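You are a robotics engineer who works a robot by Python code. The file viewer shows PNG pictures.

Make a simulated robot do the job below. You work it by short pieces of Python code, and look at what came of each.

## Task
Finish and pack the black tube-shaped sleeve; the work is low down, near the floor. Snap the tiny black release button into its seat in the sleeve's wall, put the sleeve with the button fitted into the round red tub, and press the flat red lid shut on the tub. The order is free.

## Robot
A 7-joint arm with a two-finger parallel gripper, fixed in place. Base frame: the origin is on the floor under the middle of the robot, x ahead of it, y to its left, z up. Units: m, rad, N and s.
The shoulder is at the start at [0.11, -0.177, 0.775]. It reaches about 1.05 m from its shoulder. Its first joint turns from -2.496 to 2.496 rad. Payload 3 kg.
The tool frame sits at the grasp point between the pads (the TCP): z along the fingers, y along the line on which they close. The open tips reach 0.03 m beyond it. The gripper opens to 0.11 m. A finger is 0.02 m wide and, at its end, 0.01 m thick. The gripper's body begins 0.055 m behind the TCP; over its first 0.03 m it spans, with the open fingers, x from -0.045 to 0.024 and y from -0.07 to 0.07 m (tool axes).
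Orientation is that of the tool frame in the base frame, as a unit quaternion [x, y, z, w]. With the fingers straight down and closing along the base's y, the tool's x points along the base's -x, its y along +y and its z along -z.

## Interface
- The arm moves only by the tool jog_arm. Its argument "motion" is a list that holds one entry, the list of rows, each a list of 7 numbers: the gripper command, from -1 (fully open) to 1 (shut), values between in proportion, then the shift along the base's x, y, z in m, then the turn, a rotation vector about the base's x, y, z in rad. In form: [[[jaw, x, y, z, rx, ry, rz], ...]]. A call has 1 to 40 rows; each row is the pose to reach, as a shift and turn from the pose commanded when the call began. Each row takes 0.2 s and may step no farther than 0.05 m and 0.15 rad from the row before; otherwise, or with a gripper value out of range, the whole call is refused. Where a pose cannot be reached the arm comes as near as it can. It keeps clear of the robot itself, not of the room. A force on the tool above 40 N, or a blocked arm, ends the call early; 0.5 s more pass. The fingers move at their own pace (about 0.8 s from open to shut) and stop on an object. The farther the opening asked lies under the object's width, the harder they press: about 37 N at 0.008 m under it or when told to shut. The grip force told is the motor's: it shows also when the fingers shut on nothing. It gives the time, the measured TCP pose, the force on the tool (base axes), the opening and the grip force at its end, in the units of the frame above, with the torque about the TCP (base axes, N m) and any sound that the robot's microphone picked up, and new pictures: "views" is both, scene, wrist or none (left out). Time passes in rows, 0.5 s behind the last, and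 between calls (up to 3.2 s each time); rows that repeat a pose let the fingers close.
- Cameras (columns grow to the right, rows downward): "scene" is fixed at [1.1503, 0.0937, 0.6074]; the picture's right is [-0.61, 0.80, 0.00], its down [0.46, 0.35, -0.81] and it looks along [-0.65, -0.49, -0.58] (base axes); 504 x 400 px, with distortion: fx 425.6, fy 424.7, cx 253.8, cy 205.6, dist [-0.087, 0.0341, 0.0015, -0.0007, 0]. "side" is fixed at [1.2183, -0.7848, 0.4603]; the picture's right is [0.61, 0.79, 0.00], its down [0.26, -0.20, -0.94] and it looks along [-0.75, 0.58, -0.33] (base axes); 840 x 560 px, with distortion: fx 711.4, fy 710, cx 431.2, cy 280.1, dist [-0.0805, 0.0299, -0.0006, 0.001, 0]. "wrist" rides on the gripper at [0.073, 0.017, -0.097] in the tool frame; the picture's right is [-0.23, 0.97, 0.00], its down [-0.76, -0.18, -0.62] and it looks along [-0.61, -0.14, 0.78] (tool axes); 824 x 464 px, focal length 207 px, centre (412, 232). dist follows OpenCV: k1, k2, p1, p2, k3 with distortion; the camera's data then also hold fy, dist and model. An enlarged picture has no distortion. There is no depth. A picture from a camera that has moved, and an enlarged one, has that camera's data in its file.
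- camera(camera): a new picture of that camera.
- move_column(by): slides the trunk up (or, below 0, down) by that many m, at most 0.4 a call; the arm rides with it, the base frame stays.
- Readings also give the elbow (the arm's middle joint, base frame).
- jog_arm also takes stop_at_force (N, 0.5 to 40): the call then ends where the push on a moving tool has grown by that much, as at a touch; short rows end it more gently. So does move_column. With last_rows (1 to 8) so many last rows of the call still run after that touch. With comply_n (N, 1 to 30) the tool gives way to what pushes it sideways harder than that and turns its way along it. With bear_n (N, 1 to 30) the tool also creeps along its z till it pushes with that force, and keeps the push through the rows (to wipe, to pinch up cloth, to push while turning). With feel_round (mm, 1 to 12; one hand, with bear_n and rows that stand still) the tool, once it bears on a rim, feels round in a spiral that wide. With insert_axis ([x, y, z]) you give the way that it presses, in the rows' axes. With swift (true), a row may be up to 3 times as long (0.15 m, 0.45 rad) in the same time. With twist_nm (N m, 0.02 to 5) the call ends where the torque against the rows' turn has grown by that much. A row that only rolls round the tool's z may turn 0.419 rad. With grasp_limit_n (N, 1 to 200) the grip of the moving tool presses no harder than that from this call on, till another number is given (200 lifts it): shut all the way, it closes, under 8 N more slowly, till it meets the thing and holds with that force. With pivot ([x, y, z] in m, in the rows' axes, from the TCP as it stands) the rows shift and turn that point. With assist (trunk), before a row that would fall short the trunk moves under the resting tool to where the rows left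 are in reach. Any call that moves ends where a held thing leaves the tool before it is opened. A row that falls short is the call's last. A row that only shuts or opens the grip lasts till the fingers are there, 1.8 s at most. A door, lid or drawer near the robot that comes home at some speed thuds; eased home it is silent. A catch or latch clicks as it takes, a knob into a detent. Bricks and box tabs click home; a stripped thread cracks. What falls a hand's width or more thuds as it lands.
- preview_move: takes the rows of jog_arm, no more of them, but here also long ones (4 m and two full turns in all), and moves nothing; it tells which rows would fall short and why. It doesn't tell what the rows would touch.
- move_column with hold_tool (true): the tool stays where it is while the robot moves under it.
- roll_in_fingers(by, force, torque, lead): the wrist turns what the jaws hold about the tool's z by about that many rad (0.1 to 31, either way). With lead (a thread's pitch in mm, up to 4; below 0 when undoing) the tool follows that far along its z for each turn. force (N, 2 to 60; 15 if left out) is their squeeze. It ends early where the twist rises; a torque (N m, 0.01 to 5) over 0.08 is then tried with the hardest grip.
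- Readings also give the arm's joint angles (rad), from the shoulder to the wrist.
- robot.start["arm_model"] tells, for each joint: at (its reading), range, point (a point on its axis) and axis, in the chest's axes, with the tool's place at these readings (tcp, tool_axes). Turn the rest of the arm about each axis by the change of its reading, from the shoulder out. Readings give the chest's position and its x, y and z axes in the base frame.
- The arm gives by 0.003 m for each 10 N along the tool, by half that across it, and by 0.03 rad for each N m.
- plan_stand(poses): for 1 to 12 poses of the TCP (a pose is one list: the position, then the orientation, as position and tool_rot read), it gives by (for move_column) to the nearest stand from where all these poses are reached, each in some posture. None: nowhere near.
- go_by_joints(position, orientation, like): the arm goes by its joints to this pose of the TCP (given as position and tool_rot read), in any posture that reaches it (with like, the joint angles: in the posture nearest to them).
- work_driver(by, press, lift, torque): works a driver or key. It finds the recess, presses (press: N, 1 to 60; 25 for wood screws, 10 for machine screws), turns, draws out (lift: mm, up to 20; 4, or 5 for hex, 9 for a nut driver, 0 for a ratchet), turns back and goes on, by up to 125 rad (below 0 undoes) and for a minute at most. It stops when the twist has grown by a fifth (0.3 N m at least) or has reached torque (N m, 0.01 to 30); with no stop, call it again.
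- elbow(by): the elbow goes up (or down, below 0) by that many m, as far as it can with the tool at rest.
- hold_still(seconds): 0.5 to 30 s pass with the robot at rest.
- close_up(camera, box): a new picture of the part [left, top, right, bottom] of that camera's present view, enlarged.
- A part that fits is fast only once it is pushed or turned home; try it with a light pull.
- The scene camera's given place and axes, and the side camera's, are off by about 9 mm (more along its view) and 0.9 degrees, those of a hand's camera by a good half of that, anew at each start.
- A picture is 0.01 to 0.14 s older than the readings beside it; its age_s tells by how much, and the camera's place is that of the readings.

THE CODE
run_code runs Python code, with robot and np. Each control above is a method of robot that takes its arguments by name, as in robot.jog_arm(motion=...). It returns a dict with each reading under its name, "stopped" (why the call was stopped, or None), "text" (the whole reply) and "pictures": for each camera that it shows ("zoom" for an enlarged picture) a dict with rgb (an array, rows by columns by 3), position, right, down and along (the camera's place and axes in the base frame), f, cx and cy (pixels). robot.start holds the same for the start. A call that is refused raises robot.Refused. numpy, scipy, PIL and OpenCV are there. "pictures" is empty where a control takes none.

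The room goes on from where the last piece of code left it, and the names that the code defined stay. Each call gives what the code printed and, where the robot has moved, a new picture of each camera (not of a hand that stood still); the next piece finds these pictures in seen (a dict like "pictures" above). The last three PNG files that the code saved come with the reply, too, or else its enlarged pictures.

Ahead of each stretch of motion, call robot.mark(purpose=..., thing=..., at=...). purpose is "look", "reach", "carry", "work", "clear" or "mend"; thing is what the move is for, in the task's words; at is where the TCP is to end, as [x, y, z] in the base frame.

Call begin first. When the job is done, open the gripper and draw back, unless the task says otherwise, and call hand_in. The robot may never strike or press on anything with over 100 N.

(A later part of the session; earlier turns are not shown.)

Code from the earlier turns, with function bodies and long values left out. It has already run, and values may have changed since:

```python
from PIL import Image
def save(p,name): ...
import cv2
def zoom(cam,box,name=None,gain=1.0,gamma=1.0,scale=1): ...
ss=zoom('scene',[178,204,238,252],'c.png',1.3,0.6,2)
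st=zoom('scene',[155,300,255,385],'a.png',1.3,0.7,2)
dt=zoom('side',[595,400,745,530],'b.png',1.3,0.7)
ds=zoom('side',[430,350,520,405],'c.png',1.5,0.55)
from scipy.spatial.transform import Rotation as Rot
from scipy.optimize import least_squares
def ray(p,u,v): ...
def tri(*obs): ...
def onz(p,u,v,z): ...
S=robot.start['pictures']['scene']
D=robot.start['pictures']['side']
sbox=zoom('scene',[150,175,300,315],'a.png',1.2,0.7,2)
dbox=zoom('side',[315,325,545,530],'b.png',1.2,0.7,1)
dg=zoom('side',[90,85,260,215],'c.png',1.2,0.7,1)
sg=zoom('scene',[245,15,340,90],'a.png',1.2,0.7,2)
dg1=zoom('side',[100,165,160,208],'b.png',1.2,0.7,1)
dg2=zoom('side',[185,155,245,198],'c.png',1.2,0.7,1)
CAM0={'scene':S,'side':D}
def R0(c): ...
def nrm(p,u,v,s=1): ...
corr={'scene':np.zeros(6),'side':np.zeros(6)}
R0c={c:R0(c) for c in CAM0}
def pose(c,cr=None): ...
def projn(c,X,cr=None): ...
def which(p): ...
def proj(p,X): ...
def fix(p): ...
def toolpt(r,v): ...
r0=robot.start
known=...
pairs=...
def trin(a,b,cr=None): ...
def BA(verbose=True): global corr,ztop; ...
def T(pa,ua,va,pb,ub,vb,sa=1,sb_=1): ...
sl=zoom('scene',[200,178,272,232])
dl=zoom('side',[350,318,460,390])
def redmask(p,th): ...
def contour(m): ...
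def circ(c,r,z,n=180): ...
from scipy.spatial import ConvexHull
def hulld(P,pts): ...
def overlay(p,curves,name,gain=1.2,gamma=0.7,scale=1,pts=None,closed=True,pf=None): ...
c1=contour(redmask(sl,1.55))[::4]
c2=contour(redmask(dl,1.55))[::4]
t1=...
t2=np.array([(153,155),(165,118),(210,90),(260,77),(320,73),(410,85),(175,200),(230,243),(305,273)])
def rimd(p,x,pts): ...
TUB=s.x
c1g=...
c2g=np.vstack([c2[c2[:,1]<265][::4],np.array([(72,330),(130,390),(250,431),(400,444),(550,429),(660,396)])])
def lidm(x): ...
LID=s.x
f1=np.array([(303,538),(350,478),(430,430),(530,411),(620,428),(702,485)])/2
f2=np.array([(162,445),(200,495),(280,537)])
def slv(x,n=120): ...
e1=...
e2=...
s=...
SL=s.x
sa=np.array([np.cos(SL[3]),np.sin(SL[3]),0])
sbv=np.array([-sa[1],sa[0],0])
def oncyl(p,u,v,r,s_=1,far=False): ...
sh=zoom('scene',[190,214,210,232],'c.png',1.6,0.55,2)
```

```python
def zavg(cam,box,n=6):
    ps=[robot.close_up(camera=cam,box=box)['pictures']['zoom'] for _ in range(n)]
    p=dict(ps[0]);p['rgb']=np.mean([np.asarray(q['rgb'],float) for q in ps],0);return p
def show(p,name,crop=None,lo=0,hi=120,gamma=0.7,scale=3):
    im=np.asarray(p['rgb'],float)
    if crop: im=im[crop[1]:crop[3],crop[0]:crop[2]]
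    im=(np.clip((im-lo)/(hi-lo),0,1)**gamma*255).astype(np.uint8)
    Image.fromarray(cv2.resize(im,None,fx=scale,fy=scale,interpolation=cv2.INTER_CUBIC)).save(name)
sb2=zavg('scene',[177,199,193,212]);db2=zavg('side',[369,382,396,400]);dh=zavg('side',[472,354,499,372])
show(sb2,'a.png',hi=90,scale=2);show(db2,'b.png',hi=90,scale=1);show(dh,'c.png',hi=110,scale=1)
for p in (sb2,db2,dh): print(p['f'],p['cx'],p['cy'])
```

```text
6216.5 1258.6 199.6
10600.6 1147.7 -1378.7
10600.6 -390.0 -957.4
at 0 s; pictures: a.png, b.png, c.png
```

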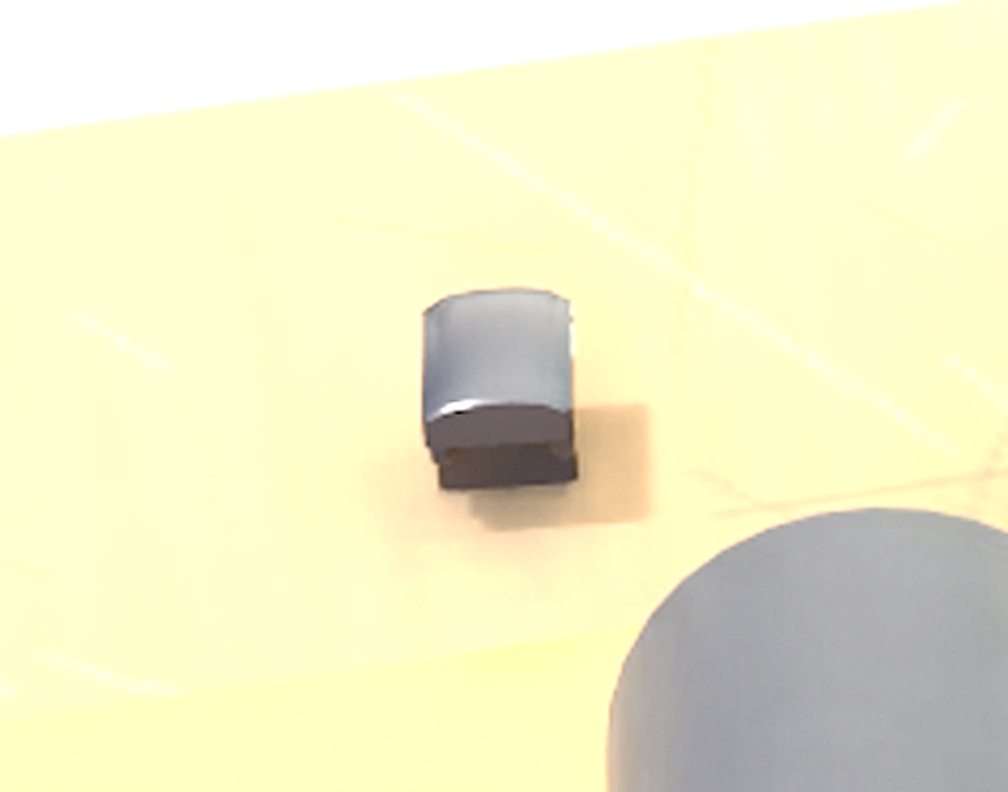

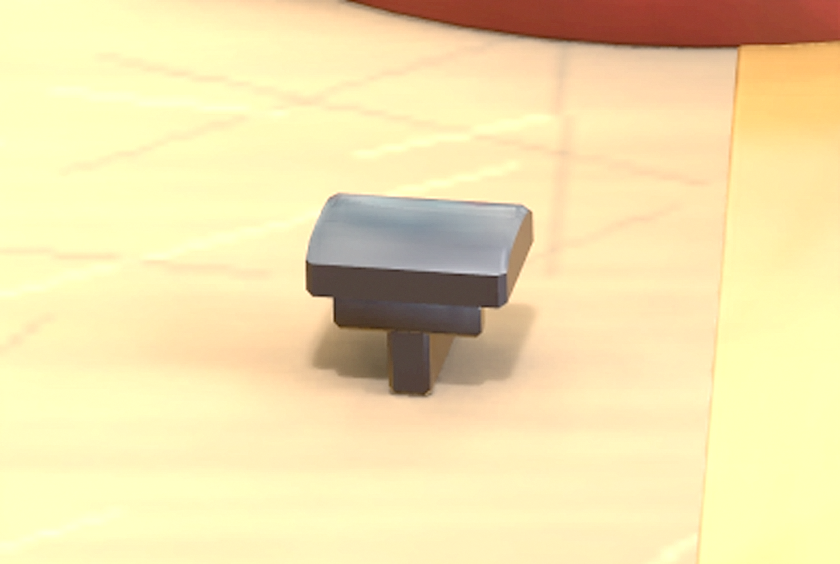

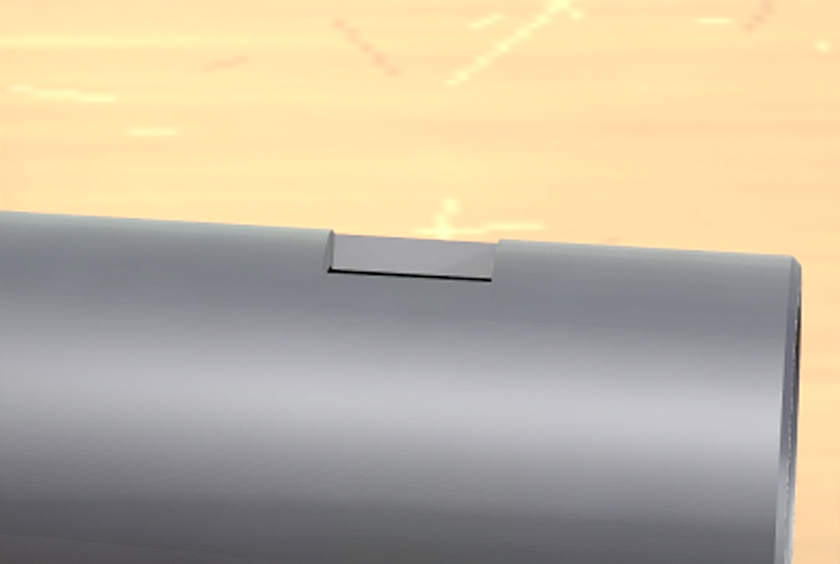

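```python
def bpts(x):
    cx_,cy_,z0,yaw,L,W,zc0,zc1,Lb,Wb,zb,Ls,Ws=x
    a=np.array([np.cos(yaw),np.sin(yaw),0]);b=np.array([-a[1],a[0],0]);f=lambda i,j,k:np.array([cx_,cy_,z0+k])+a*i/2+b*j/2
    return [(db2,f(-L,-W,zc1),(306,261)),(db2,f(L,-W,zc1),(507,276)),(db2,f(-L,-W,zc0),(306,295)),(db2,f(L,-W,zc0),(508,307)),(db2,f(L,W,zc1),(533,208)),(db2,f(L,W,zc0),(534,240)),
     (db2,f(-Lb,-Wb,zb),(334,326)),(db2,f(Lb,-Wb,zb),(481,336)),(db2,f(-Ls,-Ws,0),(388,393)),(db2,f(Ls,-Ws,0),(430,395)),
     (sb2,f(L,-W,zc0),(213,224)),(sb2,f(L,W,zc0),(286.5,220)),(sb2,f(L,-W,zc1),(212.5,210)),(sb2,f(L,W,zc1),(286.5,206)),(sb2,f(-L,-W,zc1),(211.5,156)),(sb2,f(-L,W,zc1),(285,151)),
     (sb2,f(Ls,-Ws,0),(219.5,245)),(sb2,f(Ls,Ws,0),(289,240.5)),(sb2,f(Lb,-Wb,zb),(216.5,231)),(sb2,f(Lb,Wb,zb),(285,227.5))]
s=least_squares(lambda x:np.concatenate([(proj(p,X)-np.array(uv))/p['f']*1e4 for p,X,uv in bpts(x)]),[.68,-.44,.119,.75,.0136,.0103,.007,.009,.01,.009,.005,.003,.0096],x_scale=1e-3)
BT=s.x;print(BT[:3],np.degrees(BT[3]),BT[4:]*1000,s.fun.round(1))
for u,v in [(392,377),(609,402),(615,514),(393,490)]: print(oncyl(sh,u,v,.017,2))
for u,v in [(323,272),(492,282)]: print(oncyl(dh,u,v,.017))
for r in (.016,.0155,.015):
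    print(r,[oncyl(sh,u,v,r,2) for u,v in [(406,410),(585,430)]])
# lever
roll=np.radians(13.8)
nrmv=np.cos(roll)*np.array([0,0,1])+np.sin(roll)*sbv; lev=np.cos(roll)*sbv-np.sin(roll)*np.array([0,0,1])
def onpl(p,u,v,P0,n,s_=1):
    o,d=ray(fix(p),u/s_,v/s_);return o+d*((P0-o)@n)/(d@n)
X=onz(fix(ss),845/2,492/2,ztop);print('tip bottom',(X-SL[:3])@sa,(X-SL[:3])@lev,(X-SL[:3])@nrmv)
h=-(X-SL[:3])@nrmv
for u,v in [(493,215),(508,212),(580,295),(700,370),(790,405),(852,416),(858,440),(820,435)]:
    X=onpl(ss,u,v,SL[:3]+h*nrmv,nrmv,2)-SL[:3];print(round(X@sa*1000,1),round(X@lev*1000,1))
print('inner dia',np.linalg.norm(onpl(ss,208,612,SL[:3]+sa*.036,sa,2)-onpl(ss,499,606,SL[:3]+sa*.036,sa,2)))
slv2=zavg('scene',[204,212,234,238]);show(slv2,'a.png',hi=130,scale=2)
```

```text
[ 0.6798 -0.4415  0.1193] 45.26053849437176 [13.5552  9.7447  7.0812  9.3609  9.9803  9.1496  4.6881  2.8337  9.3255] [ 0.2  2.3 -1.4  0.1  1.  -1.  -1.7 -0.2  0.   1.3 -0.4 -0.3  1.  -0.3  0.4 -0.9  0.7 -0.7  0.2 -0.1 -0.   2.   0.4 -0.1 -1.8  2.  -2.  -0.2  0.6
 -2.9 -0.3 -3.2  0.2  0.9  0.8 -0.   0.7  1.8  1.5 -0.6]
[ 3.8542 -2.6866 16.7864 -9.093 ]
[ 3.868  10.0607 13.7034 36.2852]
[14.9892 10.0403 13.7183 36.2002]
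[14.984  -2.8486 16.7596 -9.6461]
[ 4.1467 -2.5547 16.807  -8.6429]
[15.5108 -2.568  16.8049 -8.6883]
0.016 [array([ 6.0351, -1.9641, 15.879 , -7.051 ]), array([ 6.2504,  8.5354, 13.5332, 32.2396])]
0.0155 [array([ 5.3584, -1.9871, 15.3721, -7.3657]), array([ 5.4719,  8.5224, 12.9468, 33.3556])]
0.015 [array([ 4.6811, -2.0102, 14.8647, -7.7017]), array([ 4.6834,  8.5093, 12.3528, 34.5612])]
tip bottom 0.0008047761960437771 0.056380185377588245 -0.003878402646773151
-32.8 16.9
-33.8 18.6
-19.5 26.1
-8.1 39.0
-3.6 48.9
-2.9 55.8
1.4 56.1
1.2 51.9
inner dia 0.030166960706459627
at 0 s; pictures: a.png
```

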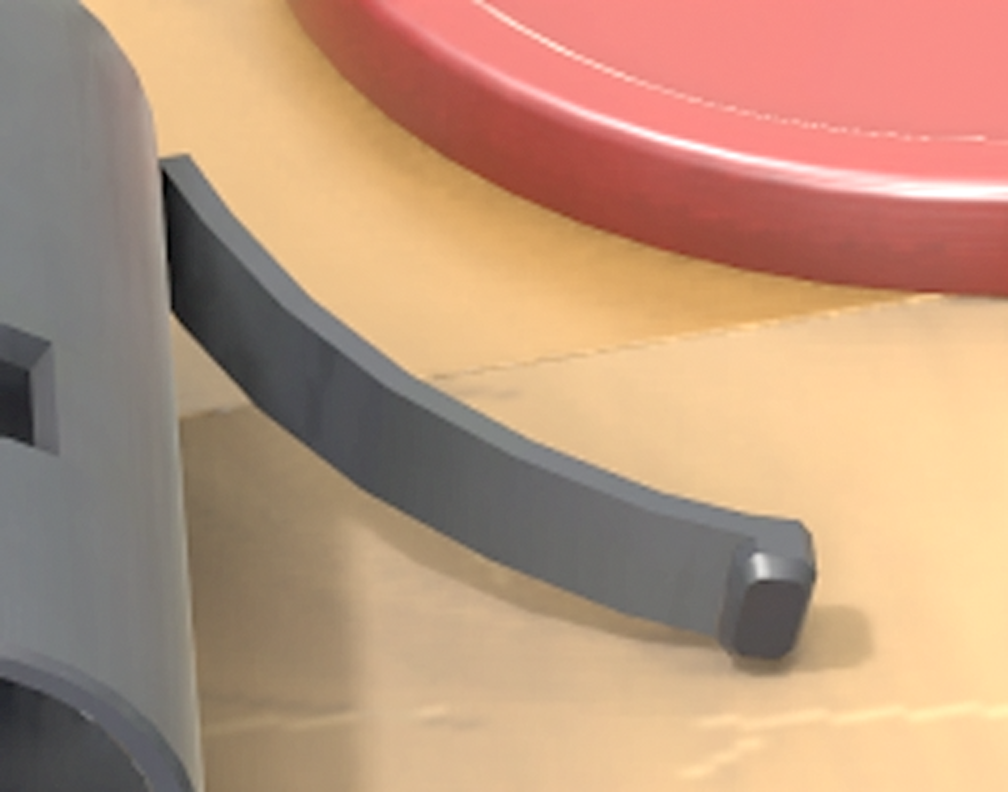

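```python
tl=np.array([(222,515),(240,580),(265,660),(288,730),(773,425),(764,520),(749,645)])/2;tl2=np.array([(156,215),(157,300),(160,420)])
def cone(x): return np.vstack([circ(TUB,x[0],0.0),circ(TUB,x[1],TUB[3])])
s=least_squares(lambda x:np.r_[hulld(proj(st,cone(x)),tl),hulld(proj(dt,cone(x)),tl2)],[.043,.049]);print(s.x,s.fun)
for a,b in [((45,284),(709,432)),((93,280),(692,391)),((54,316),(783,418)),((106,312),(759,381))]:
    print('bottle',tri((fix(S),*a),(fix(D),*b)))
def quat(x=None,y=None,z=None):
    z=np.array(z,float);z/=np.linalg.norm(z)
    if y is not None:
        y=np.array(y,float);y=y-z*(y@z);y/=np.linalg.norm(y);x=np.cross(y,z)
    else:
        x=np.array(x,float);x=x-z*(x@z);x/=np.linalg.norm(x);y=np.cross(z,x)
    return Rot.from_matrix(np.c_[x,y,z]).as_quat()
dn=np.array([0,0,-1.]);up=-dn
def PS(*poses):
    r=robot.plan_stand(poses=[[float(v) for v in np.r_[p,q]] for p,q in poses]);return r['text']
qb=quat(y=sbv,z=dn)
print(PS(([.68,-.4415,.156],qb)))
print(PS(([.73,-.35,.182],quat(y=lev,z=-nrmv))))
for z in (0.10,0.07,0.045):
    print(z,PS(([.861,-.228,z],qb)))
    print(z,PS(([.861,-.228,z],quat(y=[0,1,0],z=dn))))
a=zoom('scene',[0,250,300,400],'a.png',1.1,.8,2);b=zoom('side',[570,330,840,560],'b.png',1.1,.8,1)
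```

```text
[0.0431 0.0493] [ 0.2901  1.4742  1.5743  3.4126 -0.1814 -0.2014 -0.5099 -0.2697 -0.8817 -3.2385]
bottle (array([ 0.9959, -0.3752,  0.2019]), [0.0014, 0.0014])
bottle (array([ 0.9517, -0.3306,  0.202 ]), [0.0008, 0.0008])
bottle (array([ 1.0187, -0.3156,  0.2023]), [0.0012, 0.0012])
bottle (array([ 0.9747, -0.2713,  0.2015]), [0.0007, 0.0007])
by: 0.0
by: 0.0
0.1 by: None
0.1 by: None
0.07 by: None
0.07 by: None
0.045 by: None
0.045 by: None
at 0 s; pictures: scene, wrist, side, a.png, b.png
```

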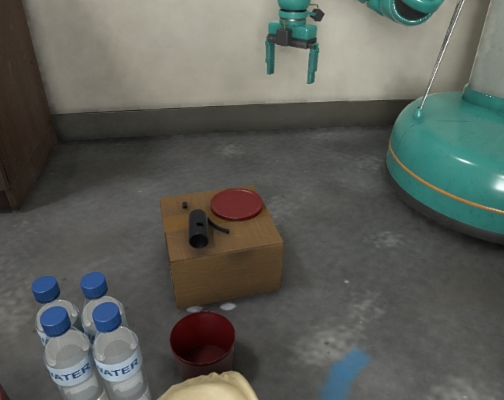

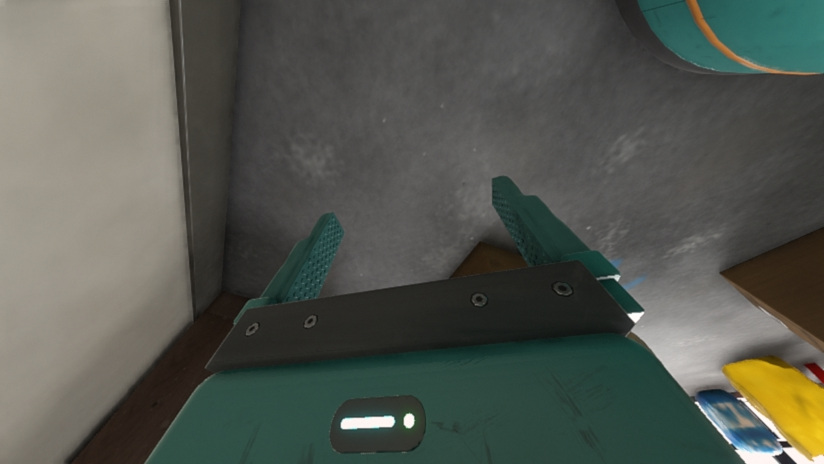

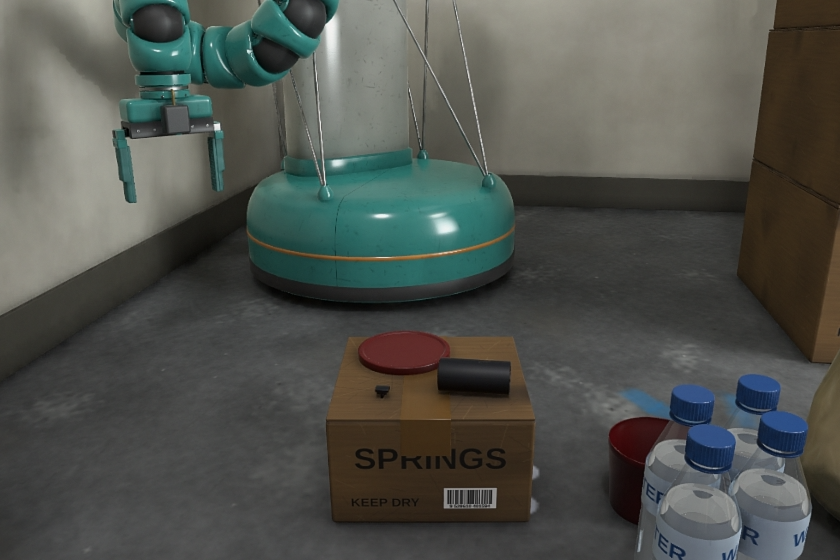

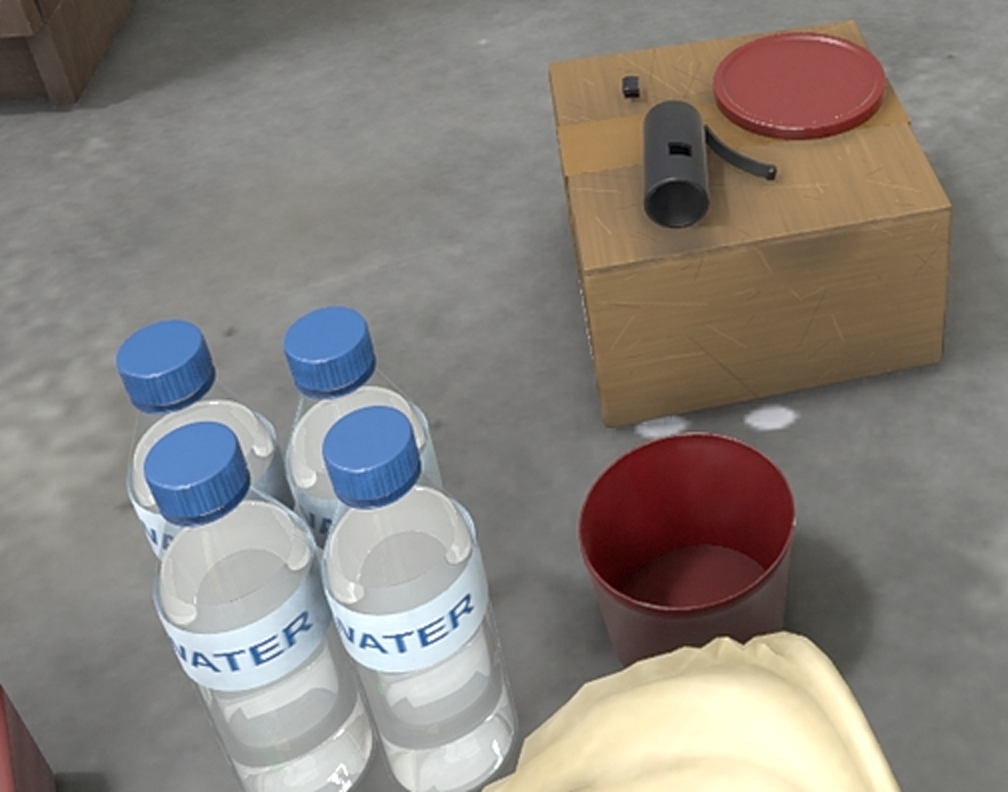

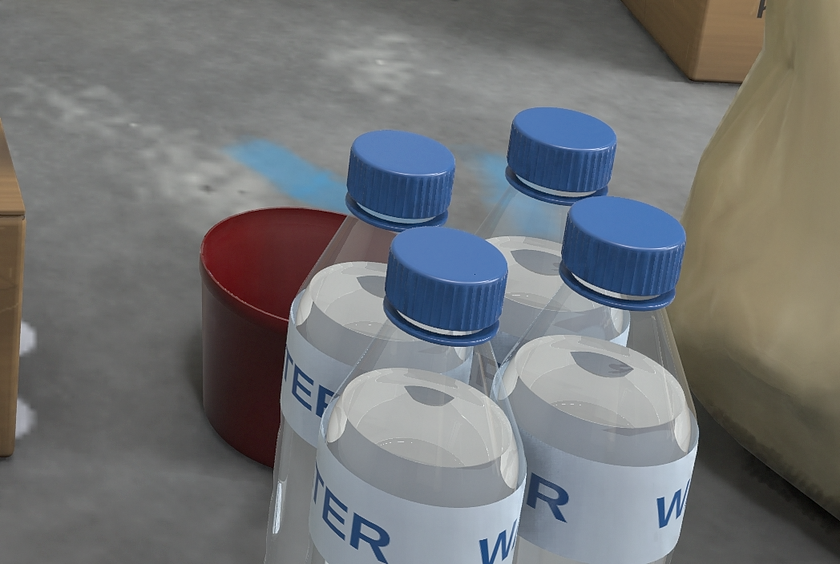

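```python
AM=robot.start['arm_model'];q0=np.array(AM['at']);RNG=np.array(AM['range']);PT=np.array(AM['point']);AX=np.array(AM['axis'])
CH=np.array(r0['chest position']);CA=np.array(r0['chest axes']).T
def FK(q,dz=0,allp=False):
    R=np.eye(3);t=np.zeros(3);pts=[]
    for i in range(7):
        pts.append(R@PT[i]+t)
        Ri=Rot.from_rotvec(AX[i]*(q[i]-q0[i])).as_matrix();ti=PT[i]-Ri@PT[i];t=R@ti+t;R=R@Ri
    p=CH+[0,0,dz]+CA@(R@np.array(AM['tcp'])+t);Rt=CA@R@np.array(AM['tool_axes']).T
    if allp: return p,Rt,np.array([CH+[0,0,dz]+CA@x for x in pts])
    return p,Rt
print(FK(q0,0,True))
def IK(p,qt,qi,dz=0,w=1e-3):
    Rt=Rot.from_quat(qt)
    def f(q):
        pp,R=FK(q,dz);return np.r_[pp-p,0.2*(Rot.from_matrix(R)*Rt.inv()).as_rotvec(),w*(q-qi)]
    s=least_squares(f,np.clip(qi,RNG[:,0]+1e-4,RNG[:,1]-1e-4),bounds=(RNG[:,0],RNG[:,1]));return s.x,np.linalg.norm(s.fun[:6])
rad=np.array([.861-.11,-.228+.177,0]);rad/=np.linalg.norm(rad);tan=np.array([-rad[1],rad[0],0])
for tipz in (0.12,0.075,0.04,0.015):
    out=[]
    for t in (0,5,10,15,20,25,30,40,50):
        z=dn*np.cos(np.radians(t))+rad*np.sin(np.radians(t));p=np.array([.861,-.228,tipz])-z*.03
        out.append((t,PS((p,quat(y=tan,z=z)))[4:],round(IK(p,quat(y=tan,z=z),np.array([0,.1,0,0,0,0,0.]),-0.082)[1],3)))
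    print(tipz,out)
```

```text
(array([ 0.2416, -0.4926,  0.2917]), array([[-1.    ,  0.0001, -0.0004],
       [ 0.0001,  1.    , -0.0011],
       [ 0.0004, -0.0011, -1.    ]]), array([[ 0.1101, -0.1773,  0.7754],
       [ 0.1174, -0.2041,  0.5635],
       [ 0.0938, -0.2617,  0.4563],
       [ 0.0316, -0.4478,  0.4914],
       [ 0.0878, -0.4597,  0.522 ],
       [ 0.2417, -0.4923,  0.4867],
       [ 0.2416, -0.4924,  0.4267]]))
0.12 [(0, 'None', np.float64(0.179)), (5, 'None', np.float64(0.167)), (10, 'None', np.float64(0.155)), (15, 'None', np.float64(0.144)), (20, 'None', np.float64(0.134)), (25, 'None', np.float64(0.124)), (30, '0.0', np.float64(0.115)), (40, '0.0', np.float64(0.099)), (50, '0.0', np.float64(0.088))]
0.075 [(0, 'None', np.float64(0.189)), (5, 'None', np.float64(0.178)), (10, 'None', np.float64(0.167)), (15, 'None', np.float64(0.157)), (20, 'None', np.float64(0.147)), (25, 'None', np.float64(0.138)), (30, 'None', np.float64(0.129)), (40, '0.0', np.float64(0.115)), (50, '0.0', np.float64(0.106))]
0.04 [(0, 'None', np.float64(0.199)), (5, 'None', np.float64(0.188)), (10, 'None', np.float64(0.178)), (15, 'None', np.float64(0.168)), (20, 'None', np.float64(0.159)), (25, 'None', np.float64(0.15)), (30, 'None', np.float64(0.143)), (40, 'None', np.float64(0.13)), (50, 'None', np.float64(0.123))]
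0.015 [(0, 'None', np.float64(0.208)), (5, 'None', np.float64(0.197)), (10, 'None', np.float64(0.187)), (15, 'None', np.float64(0.177)), (20, 'None', np.float64(0.168)), (25, 'None', np.float64(0.16)), (30, 'None', np.float64(0.153)), (40, 'None', np.float64(0.142)), (50, 'None', np.float64(0.135))]
at 0 s; pictures: scene, wrist, side
```

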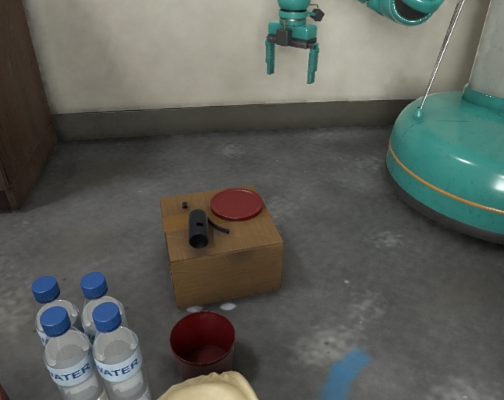

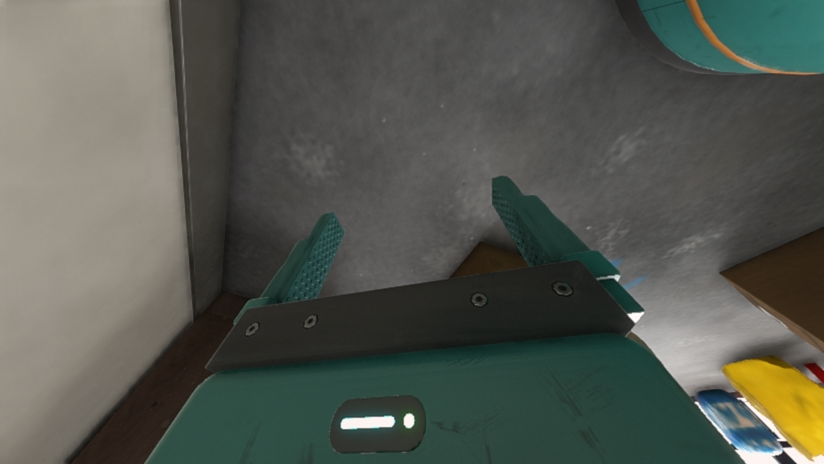

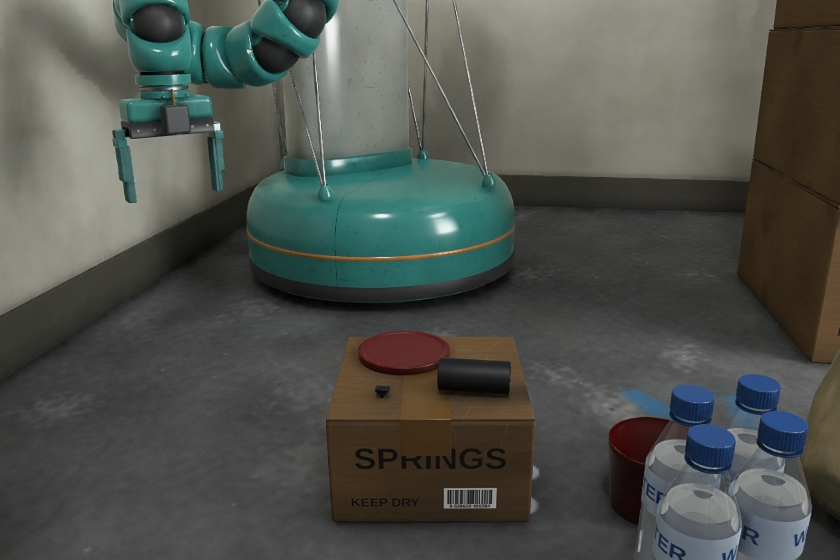

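```python
import time
t0=time.time()
def maxr(z,tilt,lo=0.5,hi=1.15,n=7):
    zz=dn*np.cos(np.radians(tilt))+rad*np.sin(np.radians(tilt));q=quat(y=tan,z=zz);seenby=set()
    for _ in range(n):
        m=(lo+hi)/2;p=np.array([.11,-.177,z])+rad*(m-.11);t=PS((p,q))[4:];seenby.add((round(m,3),t))
        if t!='None': lo=m
        else: hi=m
    return round(lo,3),[s for s in sorted(seenby) if s[1] not in('None','0.0')]
for z in (0.05,0.1,0.15,0.2,0.3):
    print(z,[(t,maxr(z,t)) for t in (0,20,40)])
print(time.time()-t0)
def rows_to(p,q,r,jaw=-1):
    return [jaw,*(np.array(p)-r['position']),*(Rot.from_quat(q)*Rot.from_quat(r['tool_rot']).inv()).as_rotvec()]
print(robot.preview_move(motion=[[[float(v) for v in rows_to([.68,-.4415,.2],qb,r0)],[float(v) for v in rows_to([.68,-.4415,.156],qb,r0)],[float(v) for v in rows_to([.861,-.228,.1],qb,r0)]]])['text'])
```

```text
0.05 [(0, (0.708, [])), (20, (0.779, [])), (40, (0.81, []))]
0.1 [(0, (0.734, [])), (20, (0.805, [])), (40, (0.85, []))]
0.15 [(0, (0.759, [])), (20, (0.83, [])), (40, (0.881, []))]
0.2 [(0, (0.774, [])), (20, (0.85, [])), (40, (0.906, []))]
0.3 [(0, (0.8, [(0.662, '0.1')])), (20, (0.876, [])), (40, (0.937, []))]
8.120024681091309
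would fall short: row 3 (row 3: the arm can't take that pose from this posture; short by 0.22 m and 0.0 rad; no clear posture reaches the last pose from here; with assist the robot looks for a place from which the rows are in reach)
at 0 s; pictures: scene, wrist, side
```

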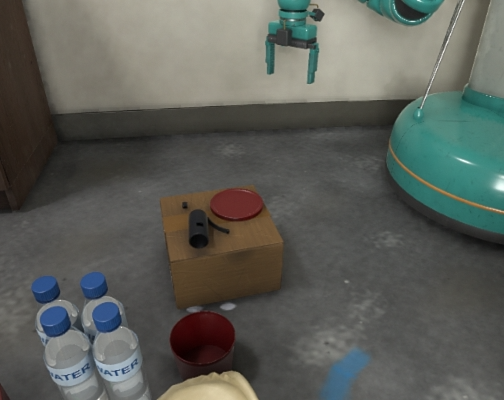

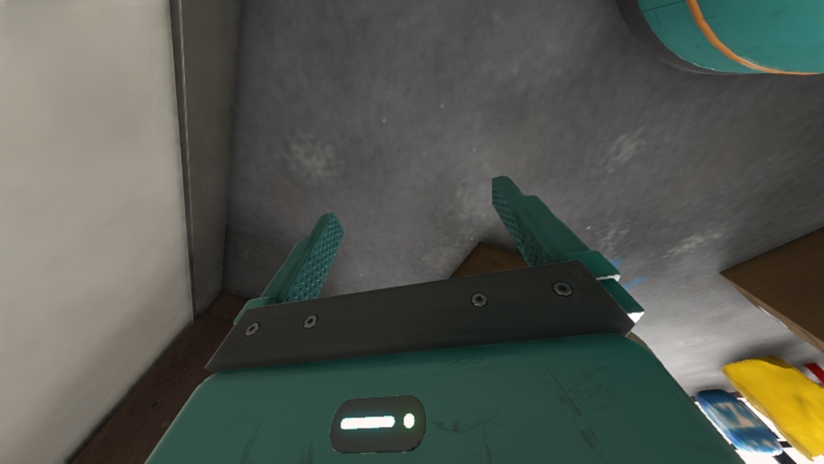

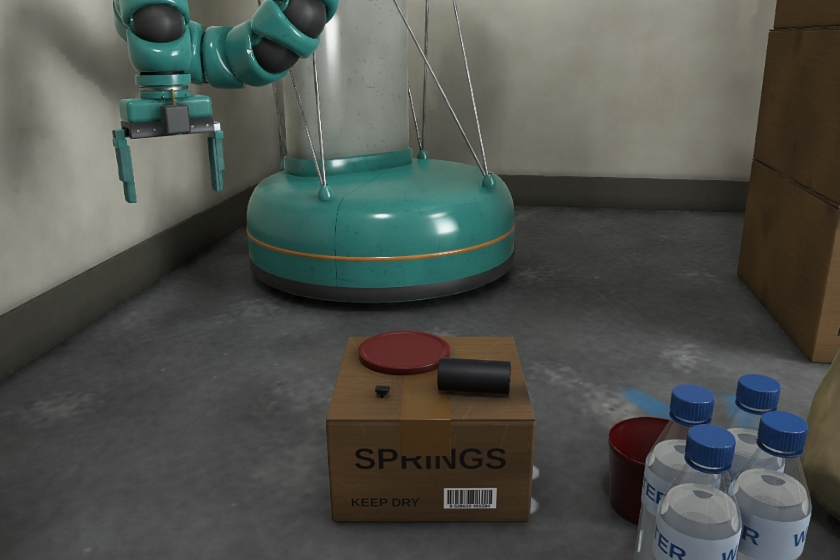

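```python
from scipy.spatial.transform import Slerp
from scipy.ndimage import gaussian_filter1d
cur=r0;JAW=-1.0
def jw(o): return float(np.clip(1-2*o/0.11,-1,1))
def plan(wps,v=0.04,w=0.12,nmin=3,blend=0.06,jaw=None,jspan=(0,0.7),start=None):
    """wps: list of (p,q); smooth rows from the present pose"""
    c=start or cur
    P=np.array([c['position']]+[p for p,q in wps],float);Q=Rot.from_quat([c['tool_rot']]+[q for p,q in wps])
    seg=np.array([max(np.linalg.norm(P[i+1]-P[i])/v,(Q[i+1]*Q[i].inv()).magnitude()/w,1e-3) for i in range(len(wps))])
    s=np.r_[0,np.cumsum(seg)]/seg.sum();u=np.linspace(0,1,401)
    Pd=np.c_[[np.interp(u,s,P[:,k]) for k in range(3)]].T-P[0];Qd=Slerp(s,Q)(np.clip(u,0,s[-1])).as_quat()
    for i in range(1,len(Qd)):
        if Qd[i]@Qd[i-1]<0: Qd[i]*=-1
    Z=np.c_[Pd,Qd]
    if len(wps)>1 and blend>0:
        Zp=np.vstack([2*Z[0]-Z[:0:-1],Z,2*Z[-1]-Z[-2::-1]]);Z=gaussian_filter1d(Zp,blend*400,axis=0)[400:801]
    n=int(min(40,max(nmin,np.ceil(seg.sum()*1.35))));t=np.arange(1,n+1)/n
    a=0.26;vm=1/(1-a);e=np.where(t<a,vm*t*t/(2*a),np.where(t>1-a,1-vm*(1-t)**2/(2*a),vm*(t-a/2)))
    rows=[]
    for ti,ei in zip(t,e):
        z=np.array([np.interp(ei,u,Z[:,k]) for k in range(7)])
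        j=JAW if jaw is None else JAW+(jaw-JAW)*np.clip((ti-jspan[0])/(jspan[1]-jspan[0]),0,1)
        rows.append([float(x) for x in (j,*z[:3],*(Rot.from_quat(z[3:])*Q[0].inv()).as_rotvec())])
    return rows
def run(rows,quiet=False,**kw):
    global cur,JAW
    cur=robot.jog_arm(motion=[rows],**kw);JAW=rows[-1][0]
    if not quiet: print(cur['text'])
    return cur
def prev(rows): return robot.preview_move(motion=[rows])['text']
def mark(pu,th,at): robot.mark(purpose=pu,thing=th,at=[float(x) for x in at])
ph=np.array([BT[0],BT[1],0.173])
mark('reach','tiny black release button',[BT[0],BT[1],0.156])
cur=robot.move_column(by=-0.08);print(cur['text'])
rows=plan([(ph+[-0.03,-0.004,0.025],qb),(ph,qb)],jaw=jw(0.024),blend=0.04)
pv=prev(rows);print(len(rows),pv)
```

```text
t: 1.6
position: [0.2407, -0.4932, 0.2095]
tool_rot: [0.0, 1.0, 0.001, -0.001]
wrist_force: [-0.6, 0.0, 0.2]
wrist_torque: [-0.01, -0.05, -0.03]
opening: 0.1099
gripper_force: 0.1
joint angles: [1.302, 0.143, 0.623, 0.635, 1.773, -0.688, -0.211]
elbow: [0.0315, -0.4481, 0.4112]
trunk travel left (down, up): [-0.002, 0.888]
chest position: [0.0007, -0.0005, 0.6109]
chest axes: [[1.0, 0.0, -0.0002], [0.0, 1.0, 0.0025], [0.0002, -0.0025, 1.0]]
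16 would fall short: row 5, 6, 7, 8, 9, 10 (row 5: joint 3, 6 at its end (1 is at the shoulder); short by 0.019 m and 0.035 rad; another posture of the arm reaches the last pose; with assist the robot looks for a place from which the rows are in reach)
at 2 s; pictures: scene, wrist, side
```

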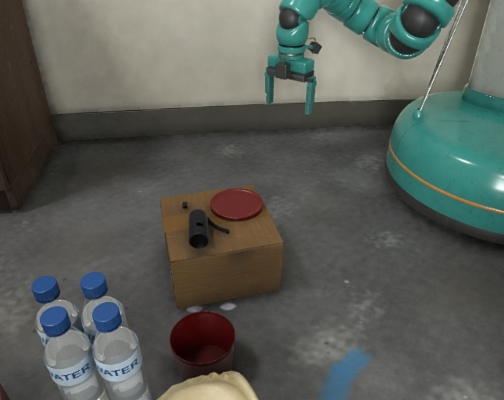

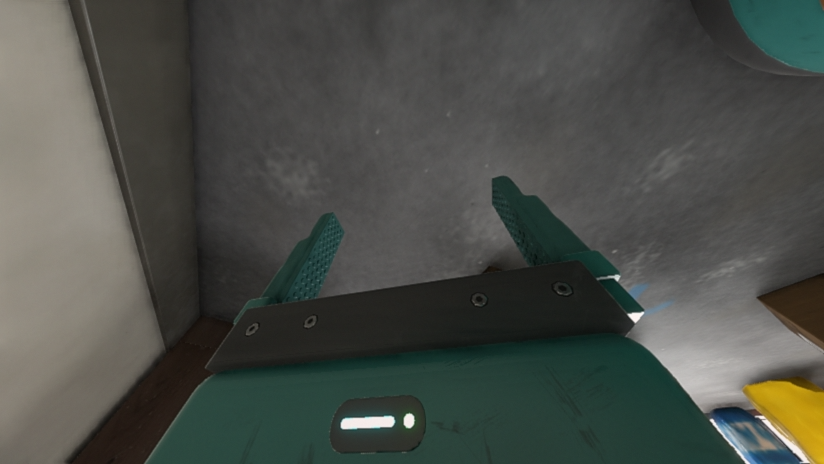

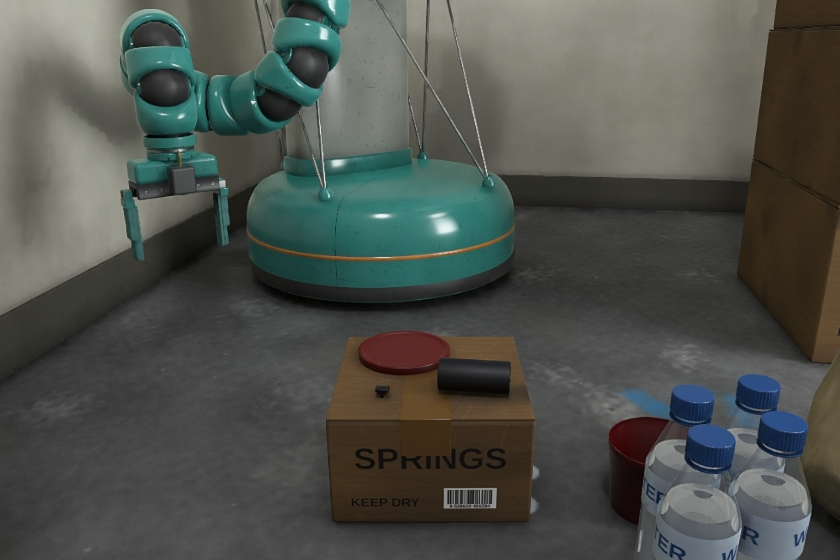

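```python
for z in (0.05,0.07,0.1,0.18):
    print(z,[(t,maxr(z,t)[0]) for t in (0,20,30,40,50)])
def lean(q,dirv,deg):
    d=np.array(dirv,float);d/=np.linalg.norm(d);return (Rot.from_rotvec(np.cross(dn,d)*np.radians(deg))*Rot.from_quat(q)).as_quat()
def yawq(deg): return quat(y=[np.cos(np.radians(deg)),np.sin(np.radians(deg)),0],z=dn)
for L in (8,14,20):
  for zz in (0.2,):
    rows=plan([([0.40,-0.475,zz],lean(yawq(106),[.7,-.7,0],L)),(ph+[-0.03,-0.004,0.02],qb),(ph,qb)],jaw=jw(0.024),blend=0.04)
    print(L,zz,len(rows),prev(rows))
```

```text
0.05 [(0, 0.749), (20, 0.82), (30, 0.85), (40, 0.871), (50, 0.881)]
0.07 [(0, 0.759), (20, 0.83), (30, 0.861), (40, 0.881), (50, 0.896)]
0.1 [(0, 0.769), (20, 0.845), (30, 0.871), (40, 0.896), (50, 0.911)]
0.18 [(0, 0.795), (20, 0.871), (30, 0.901), (40, 0.927), (50, 0.947)]
8 0.2 16 every row is in reach
14 0.2 16 every row is in reach
20 0.2 16 would fall short: row 3, 4, 5, 6 (row 3: joint 3, 4, 6 at its end (1 is at the shoulder); short by 0.011 m and 0.035 rad; another posture of the arm reaches the last pose; with assist the robot looks for a place from which the rows are in reach)
at 2 s; pictures: scene, wrist, side
```

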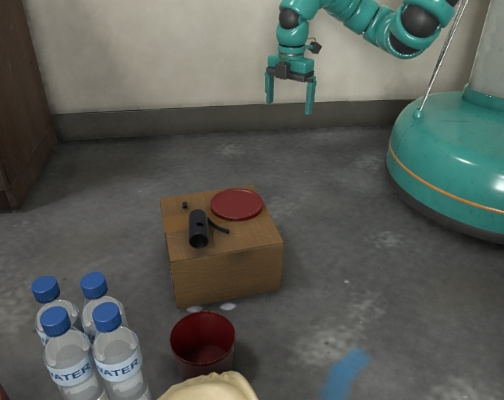

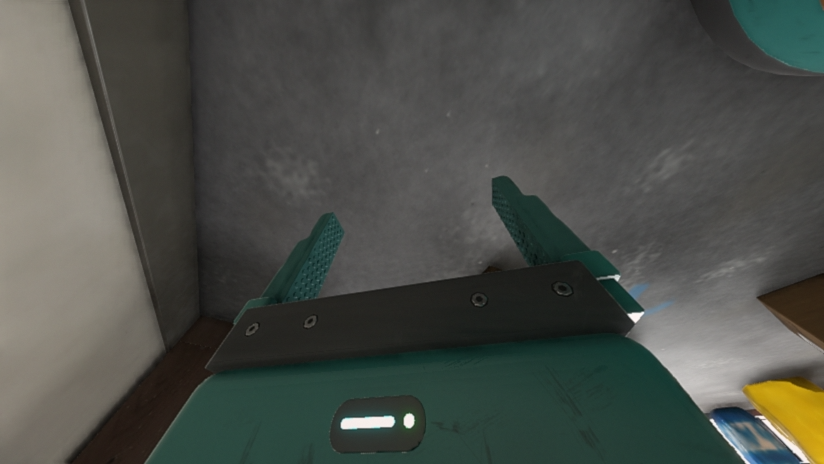

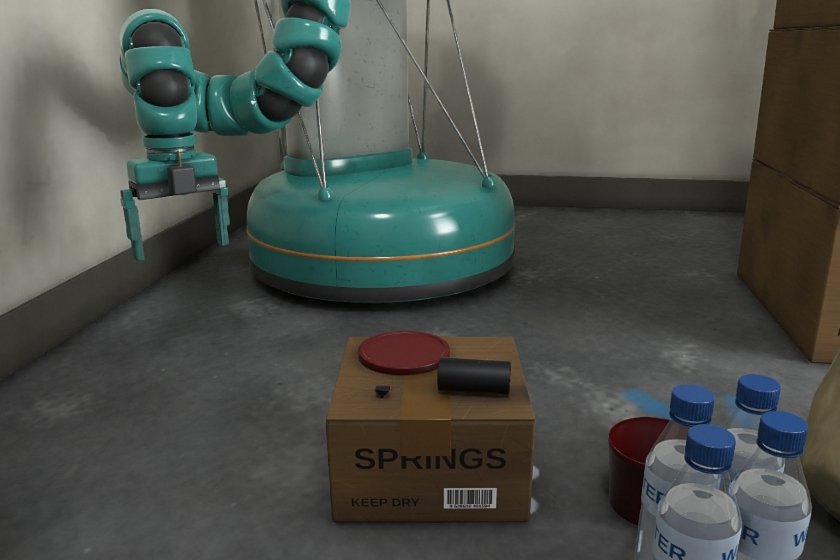

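```python
rows=plan([([0.40,-0.475,0.2],lean(yawq(106),[.7,-.7,0],10)),(ph+[-0.03,-0.004,0.02],qb),(ph,qb)],jaw=jw(0.024),blend=0.04)
pv=prev(rows);print(pv)
if pv.startswith('every'):
    mark('reach','tiny black release button',ph)
    r1=run(rows)
    def zat(cam,X,half,name=None,gain=1.3,gamma=0.6,scale=None):
        p=CAM0[cam];n=projn(cam,X);r2=n@n;k=p['dist'];n=n*(1+k[0]*r2+k[1]*r2*r2);u=n[0]*p['f']+p['cx'];v=n[1]*p['fy']+p['cy']
        H,W=p['rgb'].shape[:2];hv=half*H/W
        return zoom(cam,[int(round(max(0,u-half))),int(round(max(0,v-hv))),int(round(min(W,u+half))),int(round(min(H,v+hv)))],name,gain,gamma,scale or (2 if cam=='scene' else 1))
    s1=zat('scene',[BT[0],BT[1],0.138],17,'a.png');d1=zat('side',[BT[0],BT[1],0.135],30,'b.png')
    w1=zoom('wrist',[300,130,560,330],'c.png',1.3,.6)
    for sx in(-1,1):
        for sy in (-1,1):
            X=toolpt(cur,[sx*.01,sy*cur['opening']/2,.03]);print(sx,sy,proj(s1,X)*2,proj(d1,X))
```

```text
every row is in reach
t: 5.9
position: [0.6809, -0.4403, 0.174]
tool_rot: [-0.384, 0.923, 0.0, 0.0]
wrist_force: [-0.8, 0.1, 0.3]
wrist_torque: [-0.01, 0.0, -0.02]
opening: 0.0229
gripper_force: 0.1
joint angles: [-0.23, 0.384, 0.454, 0.113, 0.333, -0.583, -1.36]
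elbow: [0.498, -0.3212, 0.4272]
joints allow a turn about the tool's z of: [4.363, -1.745]
trunk travel left (down, up): [-0.002, 0.888]
chest position: [0.0005, -0.0009, 0.6103]
chest axes: [[1.0, 0.0, -0.0021], [0.0, 1.0, 0.002], [0.0021, -0.002, 1.0]]
-1 -1 [330.5436 426.8166] [554.0778 253.9934]
-1 1 [683.1802 402.1176] [613.5515 111.8211]
1 -1 [334.8963 259.6775] [274.6074 236.5202]
1 1 [680.6217 235.9637] [342.2184  95.3761]
at 6 s; pictures: scene, wrist, side, a.png, b.png, c.png
```

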